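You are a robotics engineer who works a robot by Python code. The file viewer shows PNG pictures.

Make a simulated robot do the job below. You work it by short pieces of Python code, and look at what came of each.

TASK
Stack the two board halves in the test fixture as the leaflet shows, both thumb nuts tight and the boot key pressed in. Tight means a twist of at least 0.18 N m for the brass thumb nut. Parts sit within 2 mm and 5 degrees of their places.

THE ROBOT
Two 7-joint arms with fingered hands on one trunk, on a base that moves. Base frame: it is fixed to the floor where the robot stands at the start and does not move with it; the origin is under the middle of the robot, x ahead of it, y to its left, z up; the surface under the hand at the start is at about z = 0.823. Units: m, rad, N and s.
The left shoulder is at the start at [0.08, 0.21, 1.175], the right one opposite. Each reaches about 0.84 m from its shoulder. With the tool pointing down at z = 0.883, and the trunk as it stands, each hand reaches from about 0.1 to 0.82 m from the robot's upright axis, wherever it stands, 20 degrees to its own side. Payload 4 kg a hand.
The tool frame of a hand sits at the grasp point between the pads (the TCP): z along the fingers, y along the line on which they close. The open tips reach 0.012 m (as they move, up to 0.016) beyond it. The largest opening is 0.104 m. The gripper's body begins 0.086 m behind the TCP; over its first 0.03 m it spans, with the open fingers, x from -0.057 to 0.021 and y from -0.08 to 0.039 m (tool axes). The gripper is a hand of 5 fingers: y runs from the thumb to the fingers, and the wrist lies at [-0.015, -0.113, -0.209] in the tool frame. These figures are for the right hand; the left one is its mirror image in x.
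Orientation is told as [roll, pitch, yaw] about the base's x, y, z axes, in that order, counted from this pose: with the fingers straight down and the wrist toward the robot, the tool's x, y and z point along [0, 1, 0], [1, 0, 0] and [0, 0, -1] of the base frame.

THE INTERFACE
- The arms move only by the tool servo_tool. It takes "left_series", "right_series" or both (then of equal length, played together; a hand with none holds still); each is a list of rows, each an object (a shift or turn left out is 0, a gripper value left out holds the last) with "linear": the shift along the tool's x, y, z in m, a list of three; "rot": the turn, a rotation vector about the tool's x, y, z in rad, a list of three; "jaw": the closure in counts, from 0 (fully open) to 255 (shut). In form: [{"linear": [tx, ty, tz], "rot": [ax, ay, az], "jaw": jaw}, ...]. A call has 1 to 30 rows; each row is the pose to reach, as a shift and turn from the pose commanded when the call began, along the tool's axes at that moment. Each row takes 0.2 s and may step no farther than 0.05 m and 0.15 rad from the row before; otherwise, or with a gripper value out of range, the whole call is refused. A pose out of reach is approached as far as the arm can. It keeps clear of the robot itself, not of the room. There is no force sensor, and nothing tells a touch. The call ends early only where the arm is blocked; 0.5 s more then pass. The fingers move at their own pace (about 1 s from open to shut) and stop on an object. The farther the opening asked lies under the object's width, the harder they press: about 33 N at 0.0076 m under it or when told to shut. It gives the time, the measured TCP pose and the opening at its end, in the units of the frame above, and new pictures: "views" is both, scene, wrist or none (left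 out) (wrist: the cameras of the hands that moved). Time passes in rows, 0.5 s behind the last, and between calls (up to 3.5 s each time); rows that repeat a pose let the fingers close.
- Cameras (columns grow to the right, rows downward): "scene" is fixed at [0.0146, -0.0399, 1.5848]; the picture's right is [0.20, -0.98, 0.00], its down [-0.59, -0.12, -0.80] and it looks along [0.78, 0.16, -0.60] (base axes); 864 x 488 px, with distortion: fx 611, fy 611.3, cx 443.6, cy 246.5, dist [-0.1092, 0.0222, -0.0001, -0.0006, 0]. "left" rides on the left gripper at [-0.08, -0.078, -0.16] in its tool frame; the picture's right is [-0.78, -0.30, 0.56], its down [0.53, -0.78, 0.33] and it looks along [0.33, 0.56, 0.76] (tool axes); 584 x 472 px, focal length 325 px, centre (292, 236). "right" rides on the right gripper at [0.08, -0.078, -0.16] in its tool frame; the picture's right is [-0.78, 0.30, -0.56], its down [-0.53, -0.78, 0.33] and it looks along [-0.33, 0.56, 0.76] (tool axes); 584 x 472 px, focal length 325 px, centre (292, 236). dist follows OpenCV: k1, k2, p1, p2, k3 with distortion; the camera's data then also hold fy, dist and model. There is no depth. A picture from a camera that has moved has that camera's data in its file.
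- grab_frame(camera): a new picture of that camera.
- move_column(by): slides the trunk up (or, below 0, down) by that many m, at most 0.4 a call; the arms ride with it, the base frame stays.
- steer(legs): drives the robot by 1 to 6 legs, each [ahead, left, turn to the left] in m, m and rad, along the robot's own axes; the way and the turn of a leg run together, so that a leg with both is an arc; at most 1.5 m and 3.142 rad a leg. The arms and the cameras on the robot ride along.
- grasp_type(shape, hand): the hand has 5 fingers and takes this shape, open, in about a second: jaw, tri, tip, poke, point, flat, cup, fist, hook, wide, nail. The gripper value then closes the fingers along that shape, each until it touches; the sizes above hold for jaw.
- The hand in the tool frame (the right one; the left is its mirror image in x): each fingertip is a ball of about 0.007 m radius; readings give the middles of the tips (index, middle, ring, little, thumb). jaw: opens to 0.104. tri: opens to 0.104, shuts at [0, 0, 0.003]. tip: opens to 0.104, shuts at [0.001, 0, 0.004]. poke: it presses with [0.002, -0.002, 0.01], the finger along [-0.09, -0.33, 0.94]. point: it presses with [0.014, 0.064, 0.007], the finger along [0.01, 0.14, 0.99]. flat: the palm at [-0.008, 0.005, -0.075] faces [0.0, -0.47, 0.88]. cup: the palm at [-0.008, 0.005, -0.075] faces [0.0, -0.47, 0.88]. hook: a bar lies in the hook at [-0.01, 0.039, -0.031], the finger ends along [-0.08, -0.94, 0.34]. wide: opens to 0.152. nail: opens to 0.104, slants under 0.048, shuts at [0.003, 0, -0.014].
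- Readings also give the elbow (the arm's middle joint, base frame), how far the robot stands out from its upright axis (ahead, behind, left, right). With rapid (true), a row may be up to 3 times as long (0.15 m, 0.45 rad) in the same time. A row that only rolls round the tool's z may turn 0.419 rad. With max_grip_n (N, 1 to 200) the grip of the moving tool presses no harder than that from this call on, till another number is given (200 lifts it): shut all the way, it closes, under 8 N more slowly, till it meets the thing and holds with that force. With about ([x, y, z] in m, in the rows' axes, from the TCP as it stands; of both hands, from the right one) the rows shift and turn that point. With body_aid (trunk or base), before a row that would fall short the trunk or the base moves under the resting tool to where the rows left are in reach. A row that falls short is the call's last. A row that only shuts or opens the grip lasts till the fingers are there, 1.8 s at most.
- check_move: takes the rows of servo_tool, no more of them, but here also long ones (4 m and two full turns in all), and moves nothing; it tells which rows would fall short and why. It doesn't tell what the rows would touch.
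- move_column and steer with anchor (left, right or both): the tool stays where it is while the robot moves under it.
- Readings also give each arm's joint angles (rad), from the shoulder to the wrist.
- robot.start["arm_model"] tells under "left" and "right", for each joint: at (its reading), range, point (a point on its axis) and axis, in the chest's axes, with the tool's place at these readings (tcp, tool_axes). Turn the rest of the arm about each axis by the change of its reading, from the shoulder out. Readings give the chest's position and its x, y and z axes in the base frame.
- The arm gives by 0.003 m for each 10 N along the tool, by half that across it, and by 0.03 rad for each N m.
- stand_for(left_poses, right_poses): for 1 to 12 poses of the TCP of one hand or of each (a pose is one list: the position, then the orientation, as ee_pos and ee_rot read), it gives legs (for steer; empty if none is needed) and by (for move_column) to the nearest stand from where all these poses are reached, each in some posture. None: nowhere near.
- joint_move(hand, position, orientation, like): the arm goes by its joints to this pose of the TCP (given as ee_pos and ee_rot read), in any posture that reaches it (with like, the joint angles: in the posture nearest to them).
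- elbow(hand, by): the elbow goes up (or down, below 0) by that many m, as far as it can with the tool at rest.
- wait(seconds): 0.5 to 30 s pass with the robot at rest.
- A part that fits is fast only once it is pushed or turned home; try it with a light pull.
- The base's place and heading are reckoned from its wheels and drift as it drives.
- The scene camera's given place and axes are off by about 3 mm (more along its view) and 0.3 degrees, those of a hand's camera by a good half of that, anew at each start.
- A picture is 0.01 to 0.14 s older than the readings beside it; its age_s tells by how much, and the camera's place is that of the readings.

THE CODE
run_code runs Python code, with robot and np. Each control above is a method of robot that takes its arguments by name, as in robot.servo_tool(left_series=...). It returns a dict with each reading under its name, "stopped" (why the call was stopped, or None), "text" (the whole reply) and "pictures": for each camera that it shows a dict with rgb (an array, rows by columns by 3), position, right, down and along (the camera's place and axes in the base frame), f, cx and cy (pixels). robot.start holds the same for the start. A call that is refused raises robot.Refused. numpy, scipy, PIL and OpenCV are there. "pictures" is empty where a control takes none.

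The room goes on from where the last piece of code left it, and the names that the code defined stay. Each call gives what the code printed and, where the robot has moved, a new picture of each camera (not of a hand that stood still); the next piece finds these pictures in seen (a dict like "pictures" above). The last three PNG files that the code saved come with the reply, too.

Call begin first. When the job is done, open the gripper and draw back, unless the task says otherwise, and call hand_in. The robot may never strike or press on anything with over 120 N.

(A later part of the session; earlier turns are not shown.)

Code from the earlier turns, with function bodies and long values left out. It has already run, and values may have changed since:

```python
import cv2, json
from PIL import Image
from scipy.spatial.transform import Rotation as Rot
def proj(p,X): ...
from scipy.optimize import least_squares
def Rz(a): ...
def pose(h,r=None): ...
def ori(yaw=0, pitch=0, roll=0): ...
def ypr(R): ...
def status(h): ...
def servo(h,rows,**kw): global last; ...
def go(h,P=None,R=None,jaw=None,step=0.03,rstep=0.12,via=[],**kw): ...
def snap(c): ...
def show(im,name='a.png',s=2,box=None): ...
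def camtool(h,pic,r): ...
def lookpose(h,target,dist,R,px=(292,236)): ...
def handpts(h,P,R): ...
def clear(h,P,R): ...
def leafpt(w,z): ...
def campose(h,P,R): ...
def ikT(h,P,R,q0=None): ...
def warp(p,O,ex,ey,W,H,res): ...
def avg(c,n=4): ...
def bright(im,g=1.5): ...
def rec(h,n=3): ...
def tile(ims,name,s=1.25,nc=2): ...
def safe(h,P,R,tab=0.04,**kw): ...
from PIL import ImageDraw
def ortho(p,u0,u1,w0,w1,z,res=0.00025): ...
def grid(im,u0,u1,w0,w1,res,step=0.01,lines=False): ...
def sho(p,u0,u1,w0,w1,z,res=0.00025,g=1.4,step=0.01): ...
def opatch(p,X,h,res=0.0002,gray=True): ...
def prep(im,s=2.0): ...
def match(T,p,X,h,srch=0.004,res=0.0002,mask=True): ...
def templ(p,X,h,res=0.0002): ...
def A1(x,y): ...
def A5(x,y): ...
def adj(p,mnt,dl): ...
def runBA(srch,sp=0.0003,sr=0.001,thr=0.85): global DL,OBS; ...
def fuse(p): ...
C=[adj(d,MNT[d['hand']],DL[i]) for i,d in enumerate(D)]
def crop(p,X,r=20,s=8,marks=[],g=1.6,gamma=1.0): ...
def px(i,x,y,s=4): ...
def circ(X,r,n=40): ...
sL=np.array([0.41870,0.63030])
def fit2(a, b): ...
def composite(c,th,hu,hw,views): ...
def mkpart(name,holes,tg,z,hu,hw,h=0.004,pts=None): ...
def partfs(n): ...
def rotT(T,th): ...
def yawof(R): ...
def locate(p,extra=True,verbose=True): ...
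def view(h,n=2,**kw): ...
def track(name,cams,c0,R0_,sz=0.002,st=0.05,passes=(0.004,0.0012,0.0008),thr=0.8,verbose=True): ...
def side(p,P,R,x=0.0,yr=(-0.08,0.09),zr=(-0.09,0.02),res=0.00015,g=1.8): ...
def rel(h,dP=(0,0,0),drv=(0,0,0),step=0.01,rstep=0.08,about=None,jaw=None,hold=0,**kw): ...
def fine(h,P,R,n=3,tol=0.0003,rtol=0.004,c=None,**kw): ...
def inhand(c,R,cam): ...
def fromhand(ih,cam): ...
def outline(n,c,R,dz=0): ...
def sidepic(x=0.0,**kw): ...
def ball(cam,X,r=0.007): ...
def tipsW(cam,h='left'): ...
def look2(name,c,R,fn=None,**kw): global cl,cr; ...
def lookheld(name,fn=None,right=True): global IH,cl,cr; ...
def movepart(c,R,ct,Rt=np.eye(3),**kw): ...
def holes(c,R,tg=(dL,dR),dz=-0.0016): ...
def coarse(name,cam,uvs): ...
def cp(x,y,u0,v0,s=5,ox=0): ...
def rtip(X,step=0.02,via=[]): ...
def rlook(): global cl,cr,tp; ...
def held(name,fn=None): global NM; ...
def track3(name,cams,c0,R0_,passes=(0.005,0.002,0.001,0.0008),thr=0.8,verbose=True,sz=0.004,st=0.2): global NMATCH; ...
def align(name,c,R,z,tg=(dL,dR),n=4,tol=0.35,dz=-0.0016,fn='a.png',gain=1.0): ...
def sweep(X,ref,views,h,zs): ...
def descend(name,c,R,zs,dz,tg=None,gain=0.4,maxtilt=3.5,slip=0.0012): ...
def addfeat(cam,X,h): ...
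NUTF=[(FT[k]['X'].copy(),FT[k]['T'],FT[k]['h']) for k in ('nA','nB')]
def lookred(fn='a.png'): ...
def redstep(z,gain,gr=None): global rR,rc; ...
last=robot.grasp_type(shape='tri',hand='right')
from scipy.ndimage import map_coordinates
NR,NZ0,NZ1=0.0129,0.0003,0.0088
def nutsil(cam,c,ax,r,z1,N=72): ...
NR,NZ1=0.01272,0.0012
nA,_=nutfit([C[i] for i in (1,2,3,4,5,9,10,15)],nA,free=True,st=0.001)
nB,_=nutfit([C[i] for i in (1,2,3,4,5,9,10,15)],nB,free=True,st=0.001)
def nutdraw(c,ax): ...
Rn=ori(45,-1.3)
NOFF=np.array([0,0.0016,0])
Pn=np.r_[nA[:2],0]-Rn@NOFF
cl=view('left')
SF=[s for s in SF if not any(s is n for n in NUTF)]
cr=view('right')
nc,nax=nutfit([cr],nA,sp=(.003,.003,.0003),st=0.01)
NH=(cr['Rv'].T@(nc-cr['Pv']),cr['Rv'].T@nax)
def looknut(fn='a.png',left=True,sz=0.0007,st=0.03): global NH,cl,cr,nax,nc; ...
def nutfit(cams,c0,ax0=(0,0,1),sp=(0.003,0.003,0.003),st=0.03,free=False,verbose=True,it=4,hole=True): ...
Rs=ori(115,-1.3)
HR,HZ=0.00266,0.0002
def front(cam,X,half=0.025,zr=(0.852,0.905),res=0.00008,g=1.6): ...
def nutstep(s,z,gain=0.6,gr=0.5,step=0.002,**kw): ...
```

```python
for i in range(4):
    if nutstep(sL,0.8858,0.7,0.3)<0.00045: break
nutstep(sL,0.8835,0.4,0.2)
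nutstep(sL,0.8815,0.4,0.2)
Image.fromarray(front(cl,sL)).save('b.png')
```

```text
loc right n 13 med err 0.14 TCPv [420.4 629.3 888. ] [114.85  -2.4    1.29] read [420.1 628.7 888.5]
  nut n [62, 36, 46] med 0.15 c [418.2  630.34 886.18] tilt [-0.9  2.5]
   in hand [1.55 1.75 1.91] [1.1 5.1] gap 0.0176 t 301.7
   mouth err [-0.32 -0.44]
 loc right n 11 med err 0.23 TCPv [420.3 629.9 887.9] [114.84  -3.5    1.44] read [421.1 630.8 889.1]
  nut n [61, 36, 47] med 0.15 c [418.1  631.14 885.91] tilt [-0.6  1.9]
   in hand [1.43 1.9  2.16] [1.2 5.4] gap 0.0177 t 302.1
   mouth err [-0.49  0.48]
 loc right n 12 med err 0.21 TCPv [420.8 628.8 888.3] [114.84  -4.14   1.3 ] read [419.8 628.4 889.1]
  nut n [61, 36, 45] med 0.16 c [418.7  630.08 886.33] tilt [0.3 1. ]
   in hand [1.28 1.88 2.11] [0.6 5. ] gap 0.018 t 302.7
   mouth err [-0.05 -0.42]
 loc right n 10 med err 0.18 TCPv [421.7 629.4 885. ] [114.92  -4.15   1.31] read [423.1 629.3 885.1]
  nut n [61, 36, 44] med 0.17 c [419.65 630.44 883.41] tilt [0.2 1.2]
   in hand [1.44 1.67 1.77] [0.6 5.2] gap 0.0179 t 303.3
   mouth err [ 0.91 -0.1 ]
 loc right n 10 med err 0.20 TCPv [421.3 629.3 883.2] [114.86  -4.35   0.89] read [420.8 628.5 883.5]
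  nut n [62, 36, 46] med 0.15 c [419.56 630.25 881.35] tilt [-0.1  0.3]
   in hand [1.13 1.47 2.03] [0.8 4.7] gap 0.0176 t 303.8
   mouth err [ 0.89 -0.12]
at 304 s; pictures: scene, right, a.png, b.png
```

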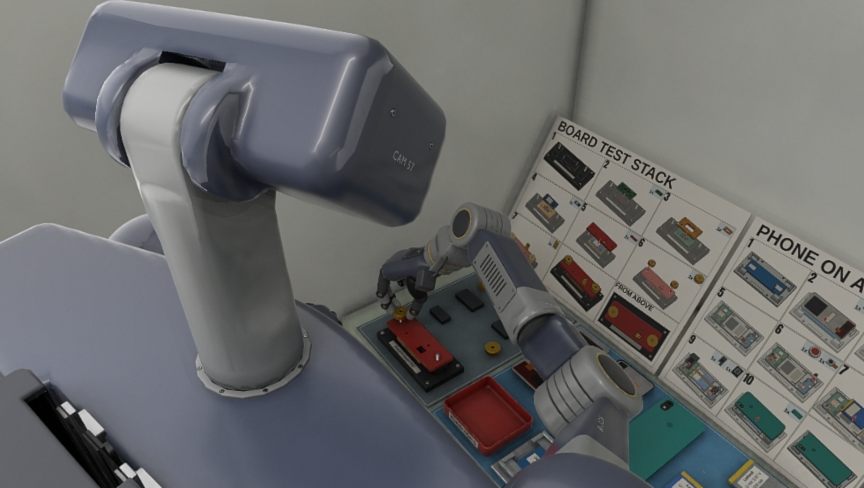

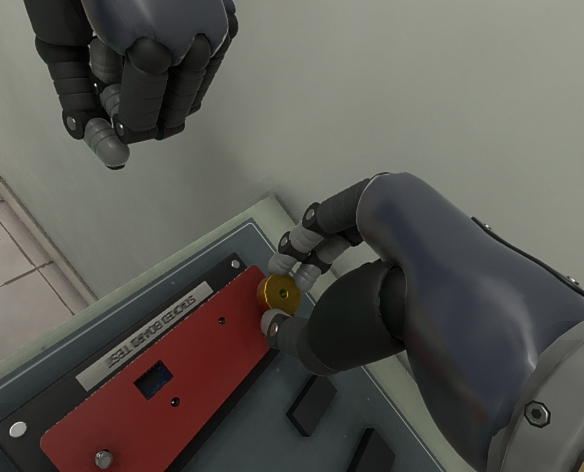

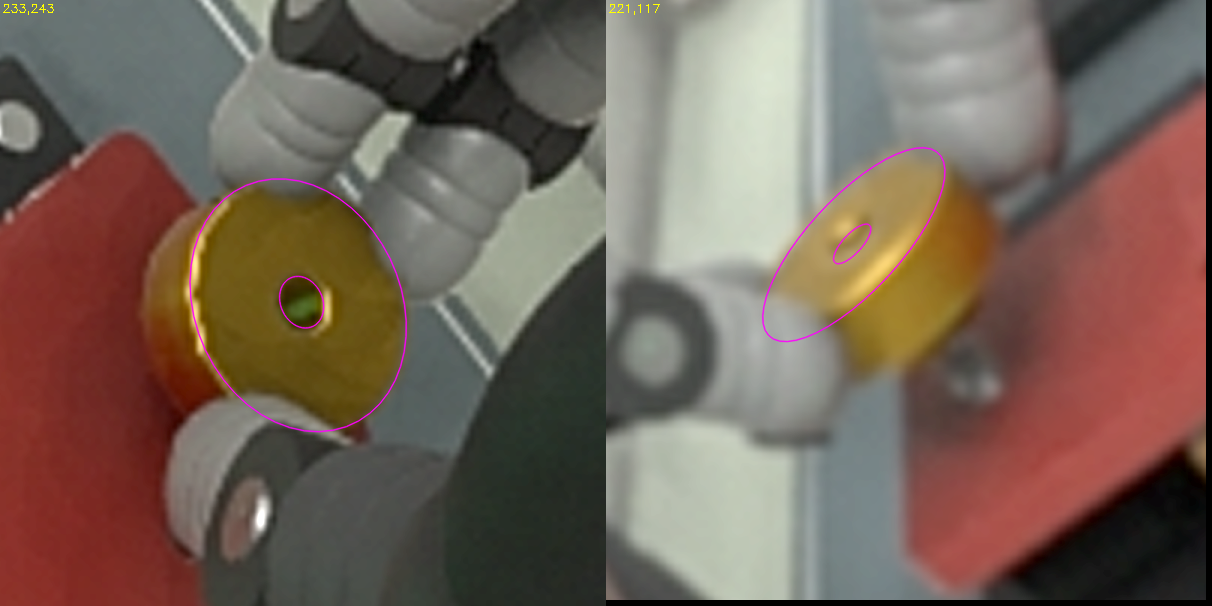

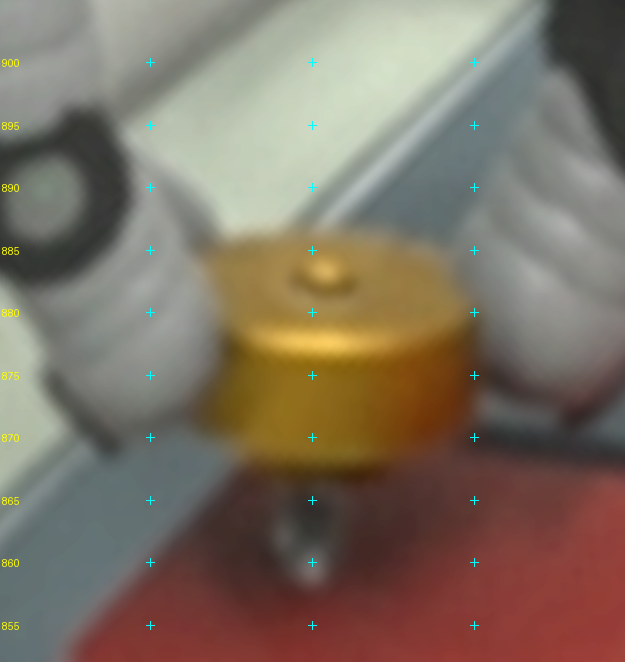

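```python
import inspect
def nutfit(cams,c0,ax0=(0,0,1),sp=(0.003,0.003,0.003),st=0.03,verbose=True,it=4,hole=True):
    c0=np.array(c0,float);ax0=np.array(ax0,float);x=np.zeros(5)
    def geo(x,N):
        a=np.linspace(0,2*np.pi,N,endpoint=False)
        ax=ax0+[x[3],x[4],0];ax/=np.linalg.norm(ax);e1=np.cross([0,1,0],ax);e1/=np.linalg.norm(e1);e2=np.cross(ax,e1)
        return c0+x[:3],ax,np.cos(a)[:,None]*e1+np.sin(a)[:,None]*e2
    for k in range(it):
        E=[]
        for cam in cams:
            im=cam['rgb'].astype(float);b=im[...,1]-im[...,2];high=(cam['position']-c0)[2]/np.linalg.norm(cam['position']-c0)>0.6
            for inner in ([0,1] if hole and k>0 and high else [0]):
                N=36 if inner else 96;W=1.5 if inner else (4 if k==0 else 2)
                c,ax,rad=geo(x,N);v_=cam['position']-(c+rad*NR);v_[:,2]=0;cs=(v_*rad).sum(1)/np.linalg.norm(v_,axis=1);facing=cs>0
                def pts(x,facing=facing,inner=inner,N=N):
                    c,ax,rad=geo(x,N)
                    if inner: return c+rad*HR-ax*HZ
                    return c+rad*NR-ax*np.where(facing,NZ1,NZ0)[:,None]
                X=pts(x);uv=proj(cam,X);t=proj(cam,X+np.cross(ax,rad)*1e-4)-uv;n=np.stack([t[:,1],-t[:,0]],1);n/=np.linalg.norm(n,axis=1)[:,None]
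                n*=np.sign(((uv-proj(cam,c))*n).sum(1))[:,None]*(-1 if inner else 1)
                s=np.arange(-W-2,W+2.01,0.25);Q=uv[:,None]+n[:,None]*s[None,:,None]
                v=map_coordinates(im[...,0] if inner else b,[Q[...,1],Q[...,0]],order=1);g=-np.gradient(cv2.GaussianBlur(v,(0,1),2),axis=1)
                j=g[:,8:-8].argmax(1)+8;ii=np.arange(N);ok=(g[ii,j]>1.0)&(j>8)&(j<len(s)-9)&(v[ii,np.minimum(j+8,len(s)-1)]<(0.8 if inner else 0.55)*v[ii,j-8])
                if not high: ok&=~facing
                d=0.5*(g[ii,j-1]-g[ii,j+1])/(g[ii,j-1]-2*g[ii,j]+g[ii,j+1]-1e-9)
                E.append((cam,pts,ok,uv+n*(s[j]+d*.25)[:,None],n))
        def err(x): return np.concatenate([((proj(cam,pts(x))-q)*n).sum(1)[ok] for cam,pts,ok,q,n in E])
        def f(x):
            e=err(x)/(0.6 if k<2 else 0.3);return np.r_[e/np.sqrt(1+e*e)*0.6 if k>0 else e/(1+e*e)**.25*.6,x/np.r_[sp,st,st]]
        x=least_squares(f,x,x_scale=.001).x
    c,ax,rad=geo(x,4)
    if verbose: print('  nut n',[int(e[2].sum()) for e in E],'med %.2f'%np.median(np.abs(np.r_[err(x),0])),'c',np.round(c*1000,2),'tilt',np.round(np.degrees(ax[:2]),1))
    return c,ax
nc,nax=nutfit([cr,cl],[0.4193,0.6295,0.8826],(0,0,1))
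nutfit([cr],[0.4193,0.6295,0.8826],(0,0,1))
NH=(cr['Rv'].T@(nc-cr['Pv']),cr['Rv'].T@nax)
tile([crop(cr,nc,30,10,nutdraw(nc,nax),gamma=.8),crop(cl,nc-[0,0,0.006],25,12,nutdraw(nc,nax)+[circ(np.r_[sL,0.8603],0.0025)],gamma=.8)],'a.png',1)
```

```text
nut n [68, 36, 38] med 0.15 c [419.57 630.21 881.39] tilt [0.1 0.2]
  nut n [68, 36] med 0.12 c [419.45 629.81 881.98] tilt [0.5 0.1]
at 304 s; pictures: a.png
```

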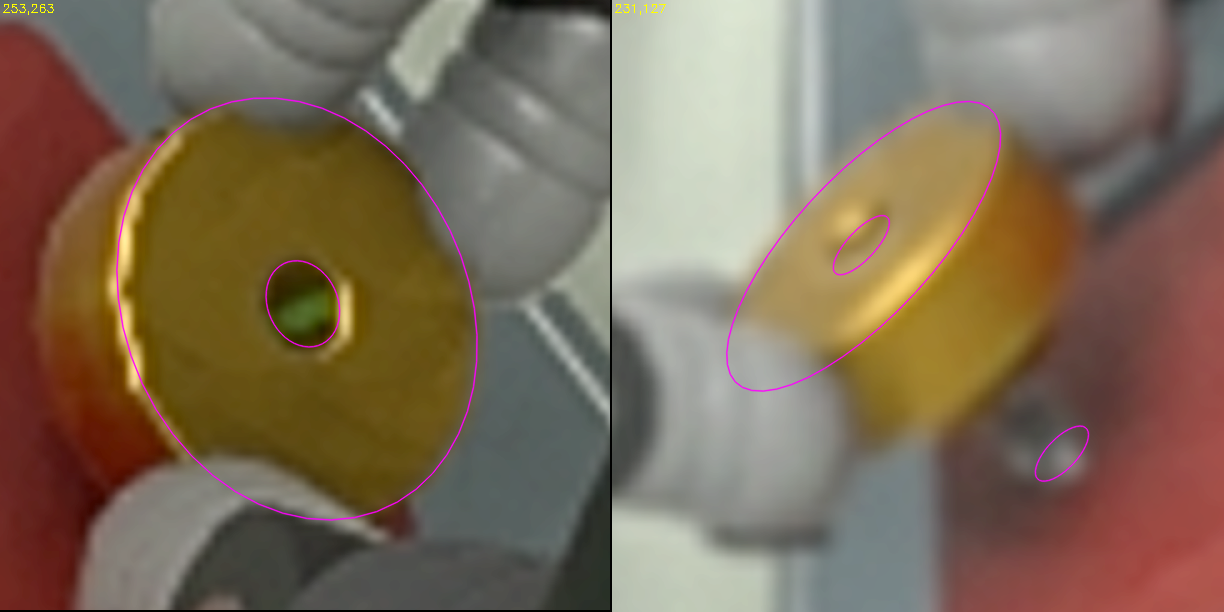

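```python
for z in (0.8800,0.8785,0.8770,0.8755):
    zp=NH[0][2]
    nutstep(sL,z,0.6,0.0,step=0.001)
    if nc[2]-z>0.0009 and NH[0][2]<zp-0.0003: print('resists');break
Image.fromarray(front(cl,sL)).save('b.png')
```

```text
loc right n 11 med err 0.14 TCPv [420.4 629.1 881.5] [114.86  -4.4    0.91] read [420.3 628.9 882.6]
  nut n [74, 36, 33] med 0.13 c [418.75 629.92 880.04] tilt [-0.2 -0.9]
   in hand [1.13 1.34 1.6 ] [1.4 3.6] gap 0.0175 t 305.0
   mouth err [ 0.08 -0.2 ]
 loc right n 11 med err 0.17 TCPv [420.2 628.9 880.6] [114.9   -4.32   0.87] read [419.  628.3 881.6]
  nut n [74, 36, 34] med 0.12 c [418.63 629.8  879.3 ] tilt [-0.9 -1.4]
   in hand [1.04 1.37 1.43] [2.2 3.5] gap 0.0175 t 305.7
   mouth err [ 0.1  -0.24]
 loc right n 11 med err 0.16 TCPv [420.2 629.4 878.1] [114.9   -4.31   0.92] read [420.  629.2 879.1]
  nut n [72, 36, 40] med 0.15 c [418.75 630.5  876.48] tilt [-0.8 -1.1]
   in hand [0.83 1.49 1.7 ] [2.1 3.7] gap 0.0175 t 306.4
   mouth err [0.21 0.41]
 loc right n 12 med err 0.16 TCPv [420.5 629.6 876.9] [114.83  -4.32   0.89] read [421.4 629.7 875.8]
  nut n [70, 36, 33] med 0.16 c [418.83 630.89 875.69] tilt [-1.5  1.4]
   in hand [0.97 1.78 1.33] [1.6 6.2] gap 0.0173 t 306.9
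   mouth err [0.41 0.31]
at 307 s; pictures: scene, right, a.png, b.png
```

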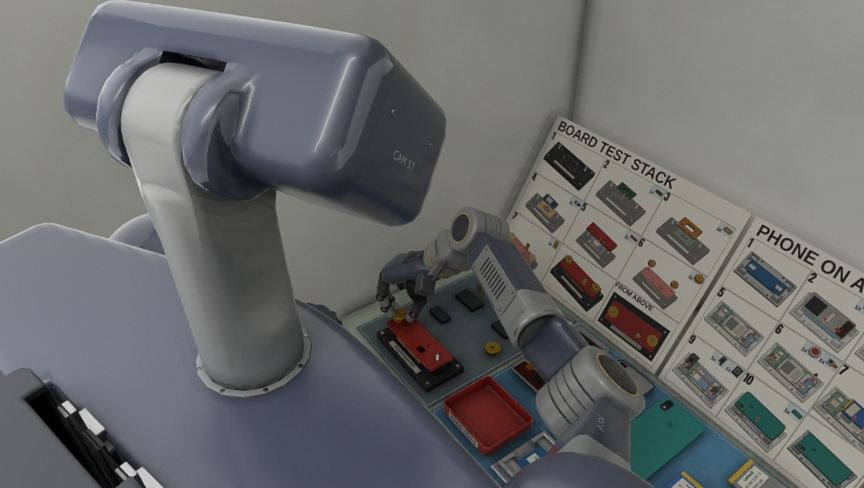

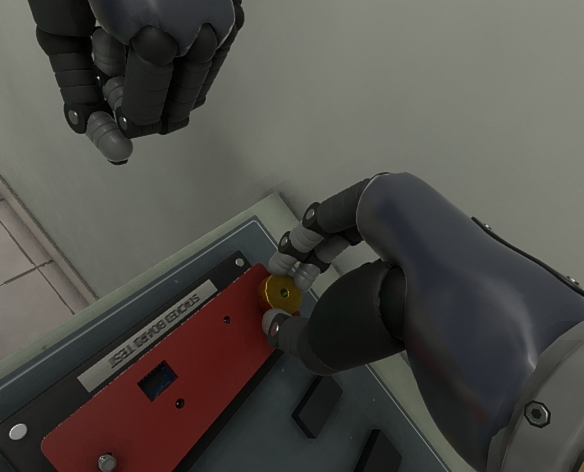

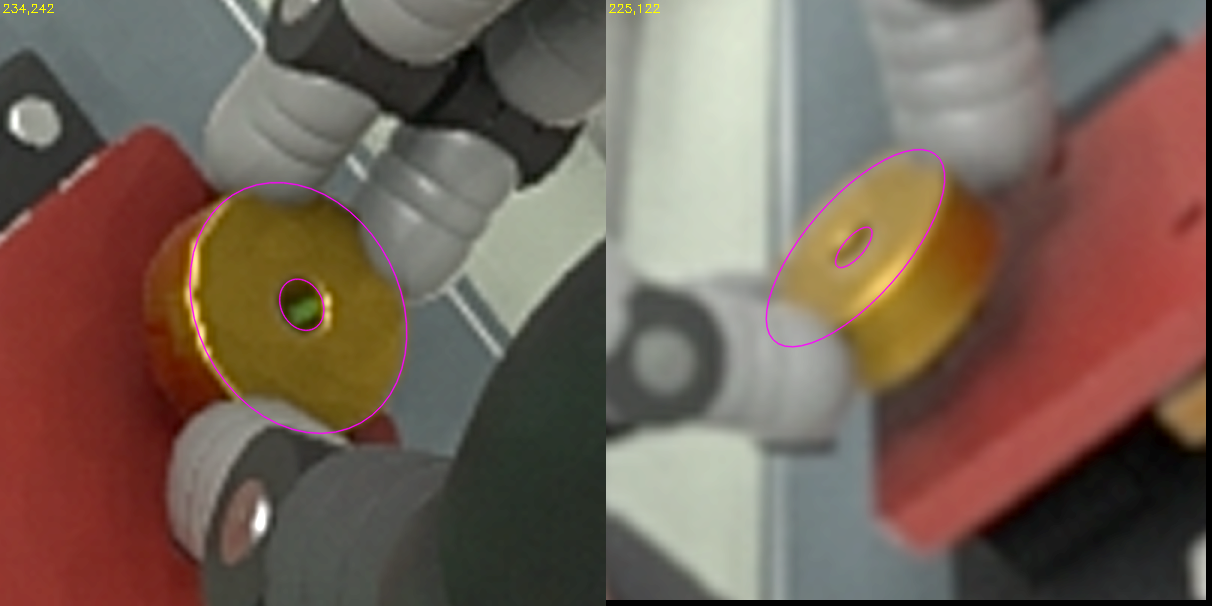

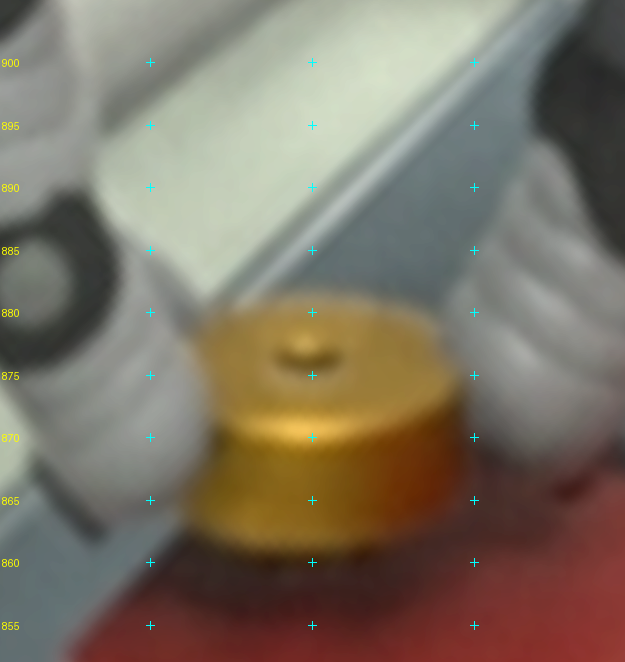

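```python
for i in range(3):
    cb=nc-nax*0.011
    rel('right',np.r_[(sL-cb[:2])*0.4,-0.001]);looknut()
Image.fromarray(front(cl,sL)).save('b.png')
```

```text
loc right n 11 med err 0.18 TCPv [420.6 629.8 876.8] [114.9   -4.36   0.85] read [421.4 629.9 875.7]
  nut n [68, 36, 31] med 0.15 c [418.83 630.89 875.67] tilt [-1.6  1.9]
   in hand [1.14 1.64 1.25] [1.5 6.8] gap 0.017 t 307.3
 loc right n 11 med err 0.25 TCPv [420.4 629.5 876.4] [114.8   -4.46   0.8 ] read [421.2 629.6 875.5]
  nut n [71, 36, 32] med 0.14 c [418.8  630.88 875.68] tilt [-1.8  2.1]
   in hand [0.84 1.89 0.93] [1.6 7.1] gap 0.017 t 307.8
 loc right n 11 med err 0.24 TCPv [420.5 629.6 876.2] [114.81  -4.42   0.8 ] read [419.5 630.2 876.9]
  nut n [69, 36, 40] med 0.18 c [418.79 630.92 875.74] tilt [-1.7  2. ]
   in hand [1.   1.84 0.64] [1.5 7. ] gap 0.0174 t 308.2
at 308 s; pictures: scene, a.png, b.png
```

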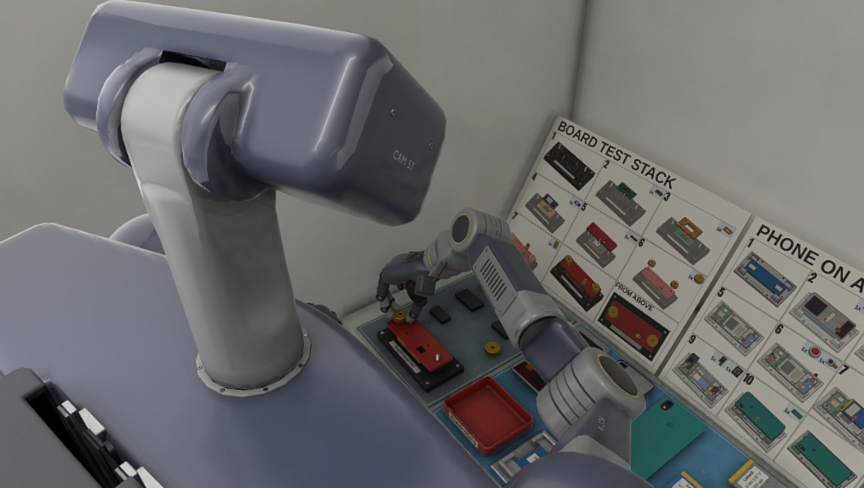

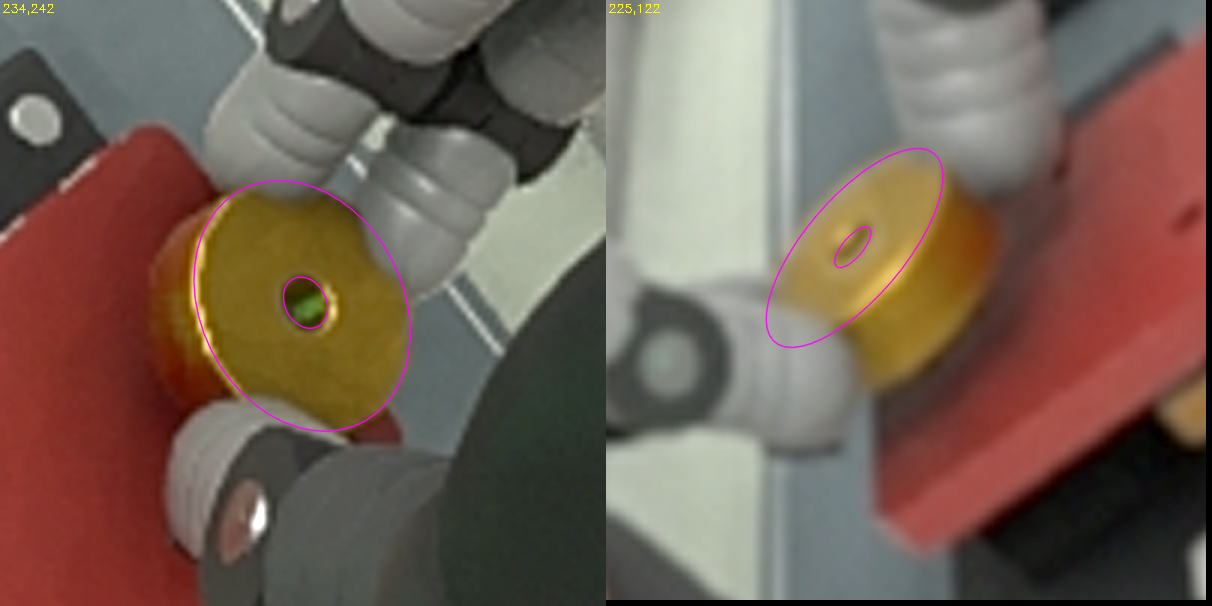

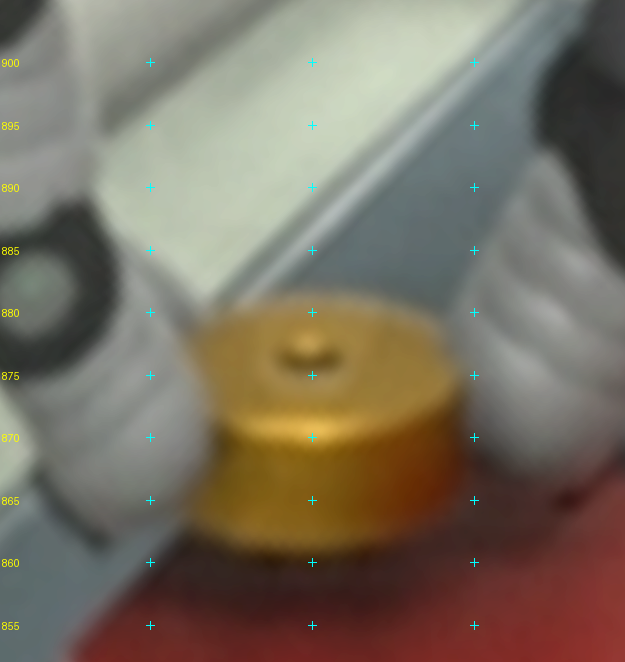

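```python
def twist(h,center,deg,dz=0.0,dxy=(0,0),rstep=0.08,jaw=None,**kw):
    P0,R0_=pose(h);n=max(1,int(np.ceil(abs(np.radians(deg))/rstep)));rows=[]
    off=center  # vector from TCP to the axis point, table axes
    for i in range(1,n+1):
        f=i/n;dR=Rz(np.radians(deg)*f);dP=off-dR@off+np.r_[dxy,dz]*f
        r={'linear':[float(a) for a in R0_.T@dP],'rot':[float(a) for a in R0_.T@np.array([0,0,np.radians(deg)*f])]}
        if jaw is not None: r['jaw']=int(jaw)
        rows.append(r)
    return servo(h,rows,**kw)
rel('right',[0,0,0.0006])
twist('right',nc-cr['Pv'],-40,dz=-0.0001);status('right');looknut()
twist('right',nc-cr['Pv'],-45,dz=-0.0001);status('right');looknut()
Image.fromarray(front(cl,sL)).save('b.png')
```

```text
right P [0.4188 0.6286 0.8772] ypr [74.83 -4.76  0.97] gap 0.018 elbow [0.418 0.201 1.028] q [-0.33  1.09 -1.14  1.1   0.74 -0.99  0.33] t 310.7 stopped None
 loc right n 8 med err 0.29 TCPv [419.6 627.9 876.4] [74.83 -4.75  0.96] read [418.8 628.6 877.2]
  nut n [72, 36, 36] med 0.13 c [419.14 630.72 875.71] tilt [-0.2  2. ]
   in hand [1.13 2.54 0.96] [1.6 6.6] gap 0.018 t 310.7
right P [0.4173 0.6274 0.8769] ypr [29.85 -4.64  1.03] gap 0.0195 elbow [0.378 0.252 1.037] q [-0.59  1.11 -1.11  1.    0.26 -1.4   1.25] t 313.0 stopped None
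 loc right n 10 med err 0.26 TCPv [417.3 627.5 876. ] [29.92 -4.65  0.92] read [417.3 627.4 876.9]
  nut n [61, 36, 17] med 0.11 c [419.29 630.48 875.56] tilt [0.8 1.6]
   in hand [1.56 3.12 0.72] [1.9 6.2] gap 0.0195 t 313.0
at 313 s; pictures: scene, right, a.png, b.png
```

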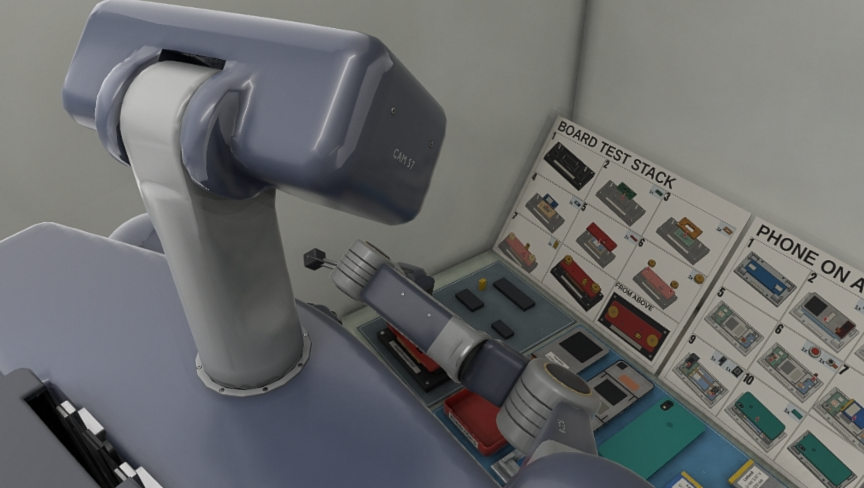

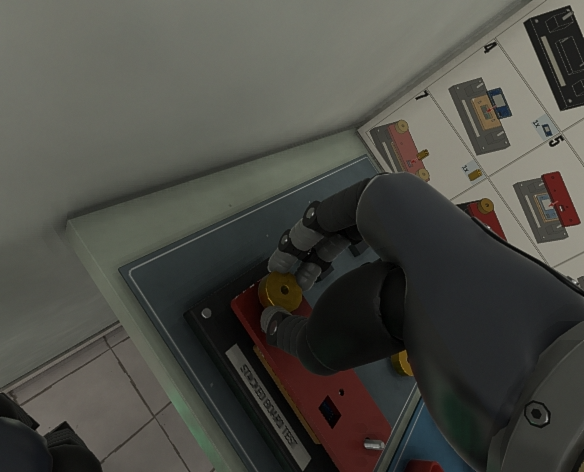

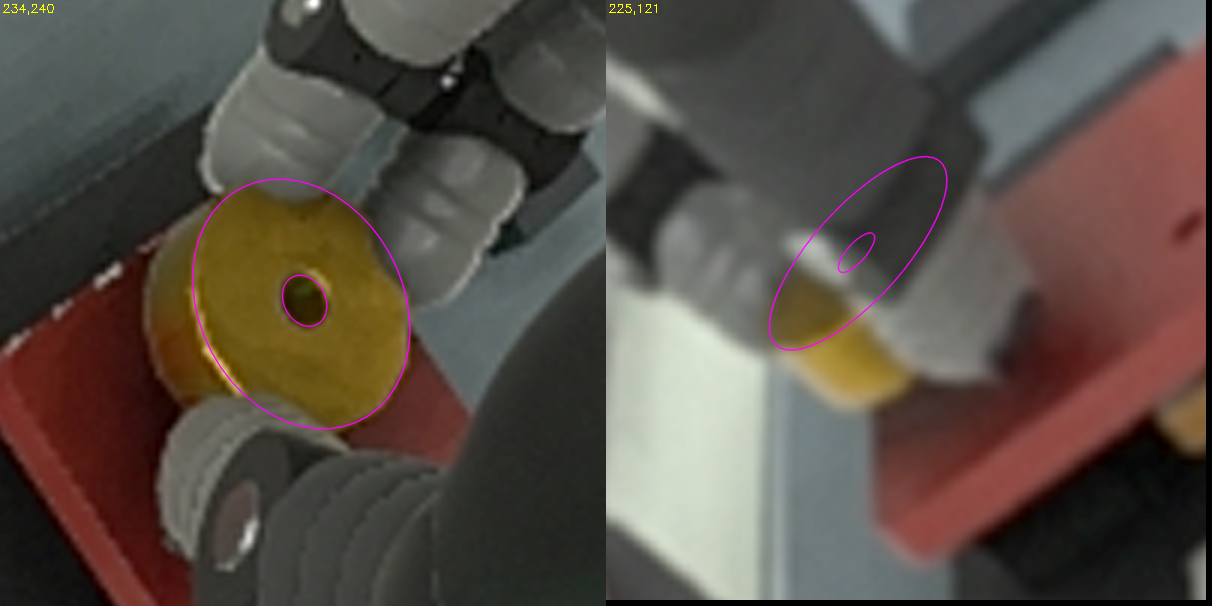

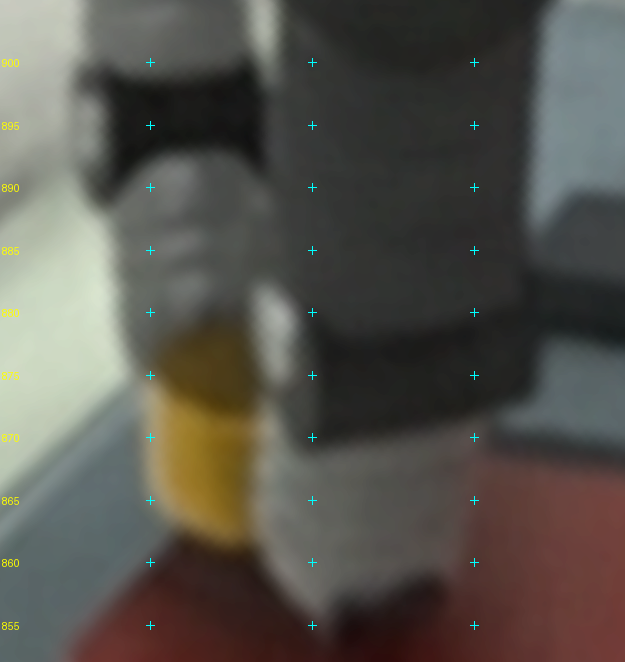

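```python
def nutpose(s,zc,yaw,dz=0.0008):
    R=ori(yaw,-1.5);return np.r_[s,zc+dz]-np.r_[(R@NOFF)[:2],0],R
def rewind(s,zc,yaw):
    global cr
    servo('right',[{'jaw':163}]*2)
    cr=view('right',verbose=False);P,R=nutpose(s,zc,yaw)
    rel('right',P-cr['Pv'],Rot.from_matrix(R@cr['Rv'].T).as_rotvec(),rstep=0.11)
    cr=view('right',verbose=False)
    if np.linalg.norm(P-cr['Pv'])>0.0011:
        rel('right',(P-cr['Pv'])*0.8,Rot.from_matrix(R@cr['Rv'].T).as_rotvec()*0.6);cr=view('right',verbose=False)
def freenut(s,zc,n=4):
    global cr,cl,nc,nax
    cr=view('right',n=n,verbose=False);cl=view('left',verbose=False)
    nc,nax=nutfit([cr,cl],np.r_[s,zc],(0,0,1),sp=(.001,.001,.002),st=0.02)
    return opatch(cr,nc+[0,0,0.0006],0.016,0.0001)[0]
def enh(im):
    g=cv2.GaussianBlur(im[...,0]+im[...,1],(0,0),2);g=g/cv2.GaussianBlur(g,(0,0),25)
    return np.repeat(np.clip(128+(g-1)*1200,0,255).astype(np.uint8)[...,None],3,2)
zc=nc[2]
rewind(sL,zc,118);status('right')
T0=freenut(sL,zc,8);zc=nc[2]
servo('right',[{'jaw':230}]*2,max_grip_n=10)
cr=view('right');twist('right',np.r_[sL,0]-np.r_[cr['Pv'][:2],0],-88,dz=-0.0005);status('right')
rewind(sL,zc,118);T1=freenut(sL,zc,8)
tile([bright(T0),enh(T0),bright(T1),enh(T1)],'a.png',2,2)
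```

```text
right P [0.4189 0.629  0.8775] ypr [118.2   -1.38   0.29] gap 0.0377 elbow [0.408 0.242 1.061] q [-0.46  1.22 -0.95  0.62  1.39 -1.16 -0.91] t 317.7 stopped None
  nut n [95, 36, 50] med 0.11 c [418.79 630.84 875.83] tilt [-0.5  0.8]
 loc right n 12 med err 0.27 TCPv [419.3 628.9 876. ] [118.08  -1.25   0.24] read [418.5 629.3 877.1]
right P [0.4183 0.6298 0.8777] ypr [30.02 -1.6   0.34] gap 0.0184 elbow [0.384 0.263 1.053] q [-0.59  1.18 -1.15  0.94  0.38 -1.39  1.23] t 323.5 stopped None
  nut n [96, 36, 50] med 0.12 c [418.77 630.7  875.62] tilt [-0.7  0.6]
at 328 s; pictures: scene, right, a.png
```

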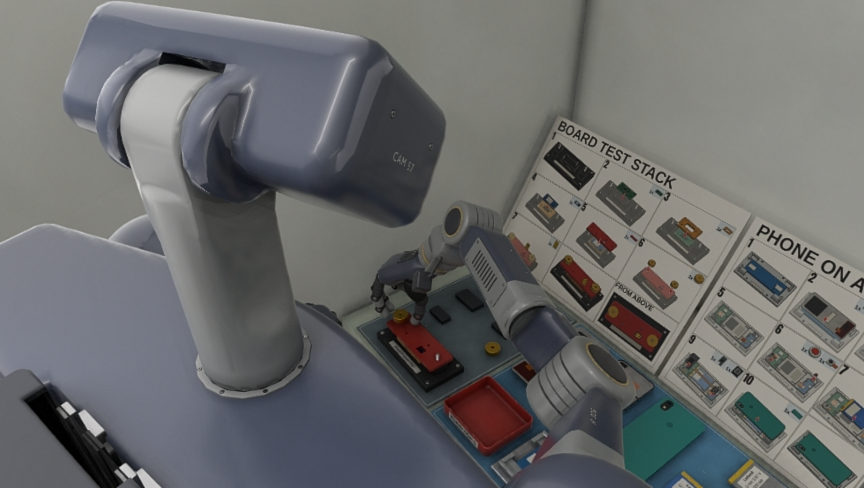

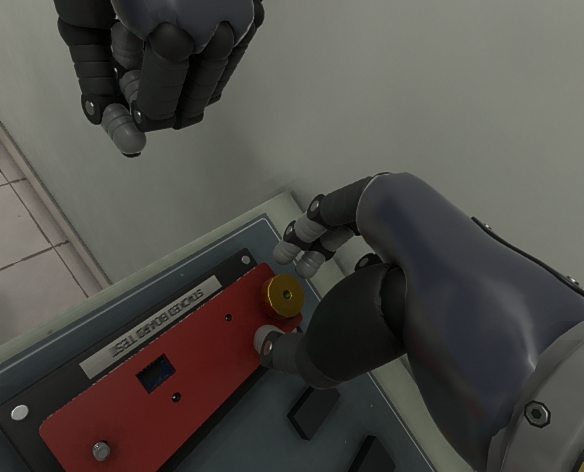

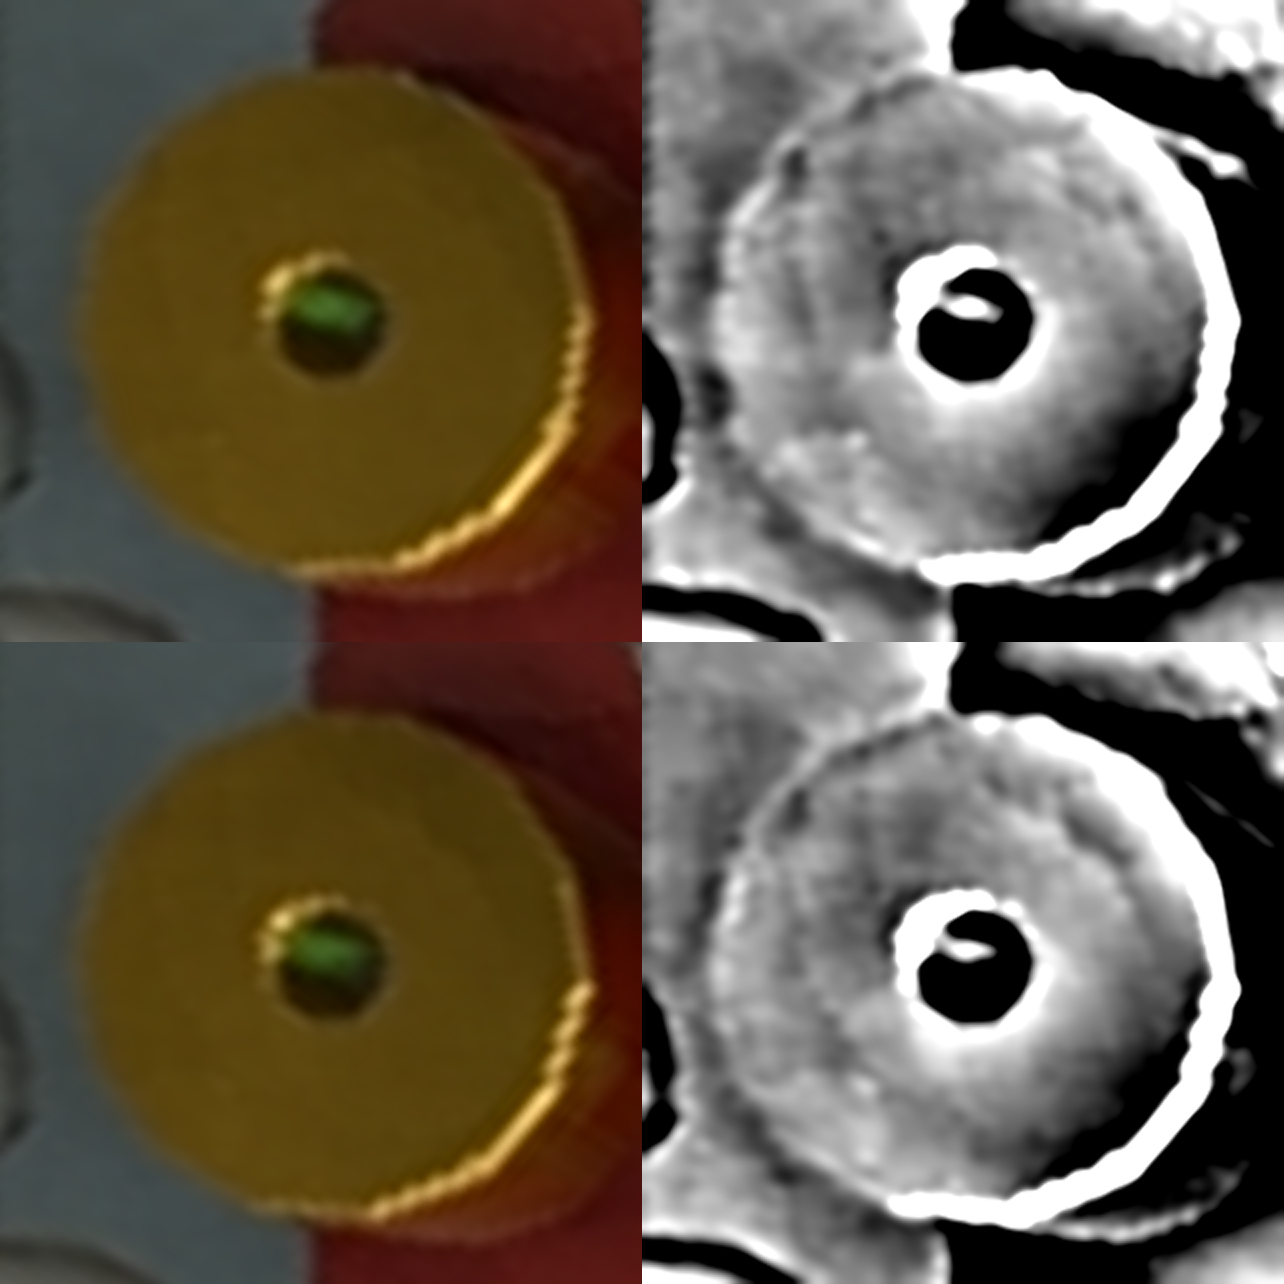

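```python
def facet(cam,c,Ns=(16,),ret=False):
    a=np.radians(np.arange(0,360,1.5));rs=np.arange(0.0112,0.0146,0.00005)
    X=c+np.stack([np.cos(a)[:,None]*rs,np.sin(a)[:,None]*rs,np.zeros((len(a),len(rs)))],-1)
    uv=proj(cam,X.reshape(-1,3));im=cam['rgb'].astype(float);b=im[...,1]-im[...,2]
    v=map_coordinates(b,[uv[:,1],uv[:,0]],order=3).reshape(len(a),-1)
    g=np.clip(-np.gradient(cv2.GaussianBlur(v,(0,1),3),axis=1),0,None)**3;r=(g*rs).sum(1)/(g.sum(1)+1e-9);w=np.clip(g.max(1)**(1/3)/np.median(g.max(1)**(1/3)),0,1.3)
    out={}
    for N in Ns:
        A=np.stack([np.cos(k*a) for k in range(7)]+[np.sin(k*a) for k in range(1,7)]+[np.cos(N*a),np.sin(N*a)],1);ww=w.copy()
        for i in range(4):
            x=np.linalg.lstsq(A*ww[:,None],r*ww,rcond=None)[0];e=r-A@x;ww=w/np.sqrt(1+(e/0.0001)**2)
        out[N]=(round(float(np.degrees(np.arctan2(x[-1],x[-2]))/N%(360/N)),1),round(float(np.hypot(x[-1],x[-2])*1000),3))
    return out if len(Ns)>1 else out[Ns[0]]
print(facet(cr,nc,range(10,25)))
LOG=[]
def stroke(s,y0,deg,F=10,dz=-0.0005):
    global cr,zc
    servo('right',[{'jaw':235}]*2,max_grip_n=F)
    cr=view('right',verbose=False);ya=ypr(cr['Rv'])[0]
    twist('right',np.r_[s,0]-np.r_[cr['Pv'][:2],0],-deg,dz=dz)
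    cr=view('right',verbose=False);yb=ypr(cr['Rv'])[0];g=last['right_finger_gap'];st=last['stopped']
    rewind(s,zc,y0);freenut(s,zc,6);dzc=nc[2]-zc;zc=nc[2];f=facet(cr,nc)
    print('== turned %.2f of %.1f, gap %.4f, z %.2f dz %.2f facet %s'%(ya-yb,deg,g,zc*1000,dzc*1000,f),st);LOG.append((ya-yb,zc,f));return dzc
zc=nc[2];print(facet(cr,nc))
for i in range(5):
    d=stroke(sL,118,85)
```

```text
{10: (9.1, 0.015), 11: (30.9, 0.048), 12: (17.1, 0.025), 13: (1.4, 0.015), 14: (9.0, 0.094), 15: (0.5, 0.031), 16: (21.2, 0.01), 17: (10.4, 0.017), 18: (6.1, 0.013), 19: (1.4, 0.01), 20: (16.6, 0.008), 21: (15.0, 0.016), 22: (8.4, 0.033), 23: (2.8, 0.022), 24: (12.7, 0.028)}
(21.2, 0.01)
  nut n [96, 36, 50] med 0.13 c [418.76 630.67 875.54] tilt [-0.3  0.6]
== turned 84.82 of 85.0, gap 0.0160, z 875.54 dz -0.08 facet (11.2, 0.02) None
  nut n [93, 36, 50] med 0.11 c [418.8  630.78 875.3 ] tilt [-0.2  0.9]
== turned 84.91 of 85.0, gap 0.0168, z 875.30 dz -0.24 facet (7.9, 0.013) None
  nut n [96, 36, 50] med 0.12 c [418.76 630.81 875.1 ] tilt [-0.6  1. ]
== turned 84.78 of 85.0, gap 0.0188, z 875.10 dz -0.20 facet (21.9, 0.019) None
  nut n [96, 36, 50] med 0.12 c [418.79 630.78 874.87] tilt [-0.6  0.8]
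== turned 84.70 of 85.0, gap 0.0193, z 874.87 dz -0.23 facet (19.2, 0.024) None
  nut n [96, 36, 50] med 0.14 c [418.77 630.8  874.73] tilt [-0.7  0.6]
== turned 84.99 of 85.0, gap 0.0202, z 874.73 dz -0.14 facet (2.1, 0.006) None
at 384 s; pictures: scene
```

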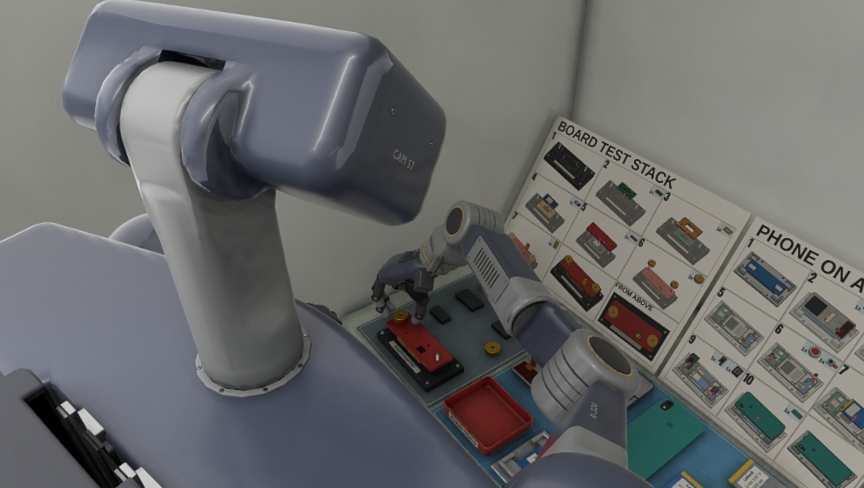

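```python
facet.__defaults__=((14,),False);print(facet(cr,nc));PER=360/14
for i in range(7):
    f0=facet(cr,nc)[0];d=stroke(sL,118,85);f1=LOG[-1][2][0]
    lag=(f1-f0+85+PER/2)%PER-PER/2;print('   facet lag',round(lag,1))
    if d>-0.00007: break
tile([crop(cr,nc,50,6,gamma=.8),front(cl,sL)],'a.png',1)
```

```text
(7.0, 0.099)
  nut n [95, 36, 50] med 0.13 c [418.79 630.76 874.57] tilt [-0.6  0.7]
== turned 84.96 of 85.0, gap 0.0175, z 874.57 dz -0.15 facet (0.9, 0.1) None
   facet lag 1.8
  nut n [96, 36, 50] med 0.13 c [418.76 630.77 874.33] tilt [-0.8  0.8]
== turned 85.24 of 85.0, gap 0.0196, z 874.33 dz -0.24 facet (24.9, 0.109) None
   facet lag 6.1
  nut n [96, 36, 50] med 0.15 c [418.77 630.78 874.16] tilt [-0.6  0.7]
== turned 84.77 of 85.0, gap 0.0163, z 874.16 dz -0.17 facet (21.9, 0.095) None
   facet lag 4.9
  nut n [95, 36, 50] med 0.12 c [418.9  630.81 873.99] tilt [-0.7  0.7]
== turned 85.31 of 85.0, gap 0.0198, z 873.99 dz -0.17 facet (16.1, 0.098) None
   facet lag 2.1
  nut n [92, 36, 50] med 0.12 c [418.76 630.85 873.88] tilt [-0.3  0.6]
== turned 84.83 of 85.0, gap 0.0180, z 873.88 dz -0.11 facet (12.7, 0.087) None
   facet lag 4.5
  nut n [96, 32, 50] med 0.12 c [418.85 630.91 873.64] tilt [-0.7  0.8]
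== turned 85.12 of 85.0, gap 0.0158, z 873.64 dz -0.24 facet (6.2, 0.091) None
   facet lag 1.4
  nut n [96, 36, 50] med 0.12 c [418.79 630.76 873.57] tilt [-0.4  0.7]
== turned 85.06 of 85.0, gap 0.0181, z 873.57 dz -0.07 facet (1.0, 0.097) None
   facet lag 2.7
at 462 s; pictures: scene, a.png
```

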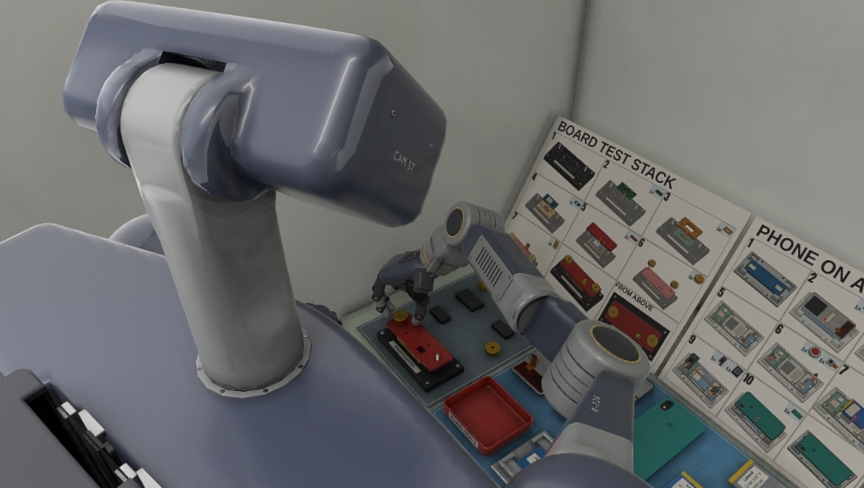

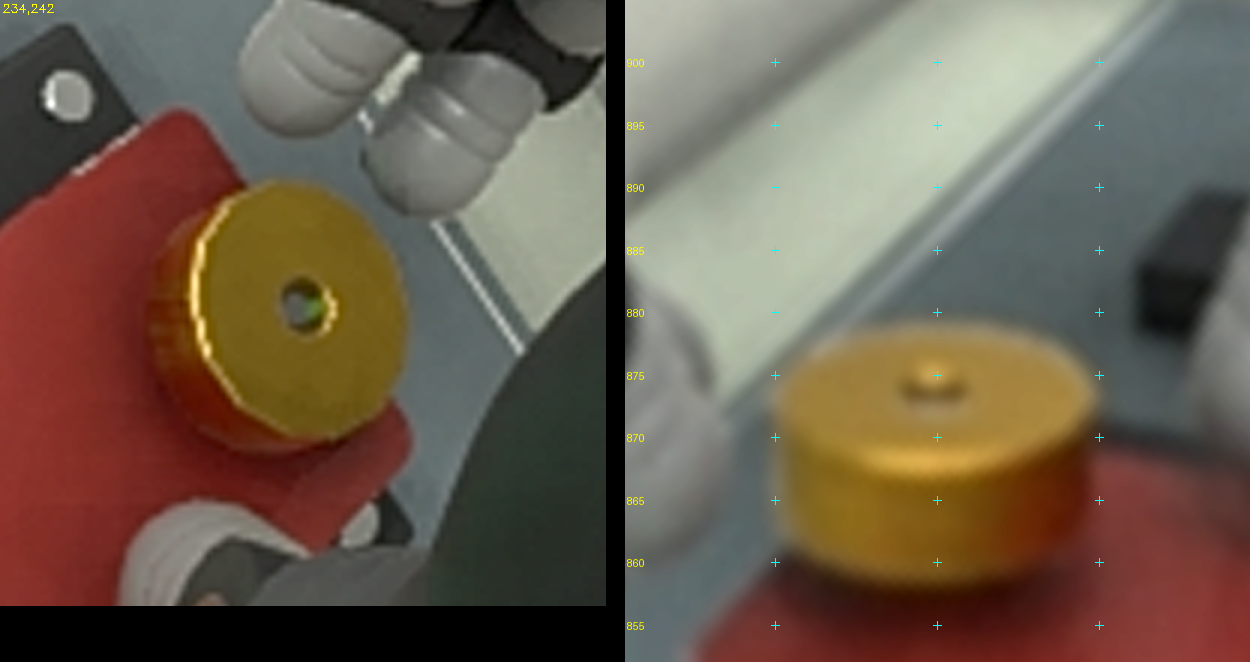

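```python
status('right')
for i in range(6):
    f0=facet(cr,nc)[0];d=stroke(sL,118,60);f1=LOG[-1][2][0]
    lag=(f1-f0+60+5)%PER-5;print('   facet lag',round(lag,1),'net change',round((f1-f0+PER/2)%PER-PER/2,1))
    if lag>8 or lag<-1.5: break
status('right')
```

```text
right P [0.4203 0.6294 0.8762] ypr [117.8   -1.55   0.23] gap 0.0376 elbow [0.425 0.236 1.083] q [-0.42  1.28 -1.21  0.62  1.62 -1.07 -0.9 ] t 462.0 stopped None
  nut n [96, 36, 50] med 0.11 c [418.7  630.82 873.39] tilt [-0.4  0.8]
== turned 59.82 of 60.0, gap 0.0181, z 873.39 dz -0.18 facet (21.1, 0.096) None
   facet lag 3.0 net change -5.6
  nut n [96, 25, 50] med 0.11 c [418.81 630.73 873.31] tilt [-0.4  1. ]
== turned 59.91 of 60.0, gap 0.0211, z 873.31 dz -0.08 facet (15.1, 0.087) None
   facet lag 2.6 net change -6.0
  nut n [96, 24, 50] med 0.12 c [418.84 630.85 873.  ] tilt [-0.7  0.3]
== turned 59.72 of 60.0, gap 0.0213, z 873.00 dz -0.31 facet (8.3, 0.093) None
   facet lag 1.8 net change -6.8
  nut n [94, 23, 50] med 0.12 c [418.78 630.76 872.91] tilt [-0.6  0.8]
== turned 60.00 of 60.0, gap 0.0192, z 872.91 dz -0.09 facet (5.3, 0.085) None
   facet lag 5.6 net change -3.0
  nut n [96, 24, 50] med 0.15 c [418.84 630.85 872.92] tilt [-0.4  0.7]
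== turned 59.96 of 60.0, gap 0.0188, z 872.92 dz 0.01 facet (1.0, 0.094) None
   facet lag 4.3 net change -4.3
  nut n [96, 23, 50] med 0.12 c [418.74 630.73 872.98] tilt [-0.7  0.6]
== turned 59.47 of 60.0, gap 0.0194, z 872.98 dz 0.05 facet (3.1, 0.093) None
   facet lag 10.7 net change 2.1
right P [0.4186 0.6282 0.8742] ypr [117.86  -1.32   0.  ] gap 0.0381 elbow [0.431 0.233 1.098] q [-0.41  1.32 -1.35  0.62  1.76 -1.03 -0.9 ] t 518.6 stopped None
at 519 s; pictures: scene
```

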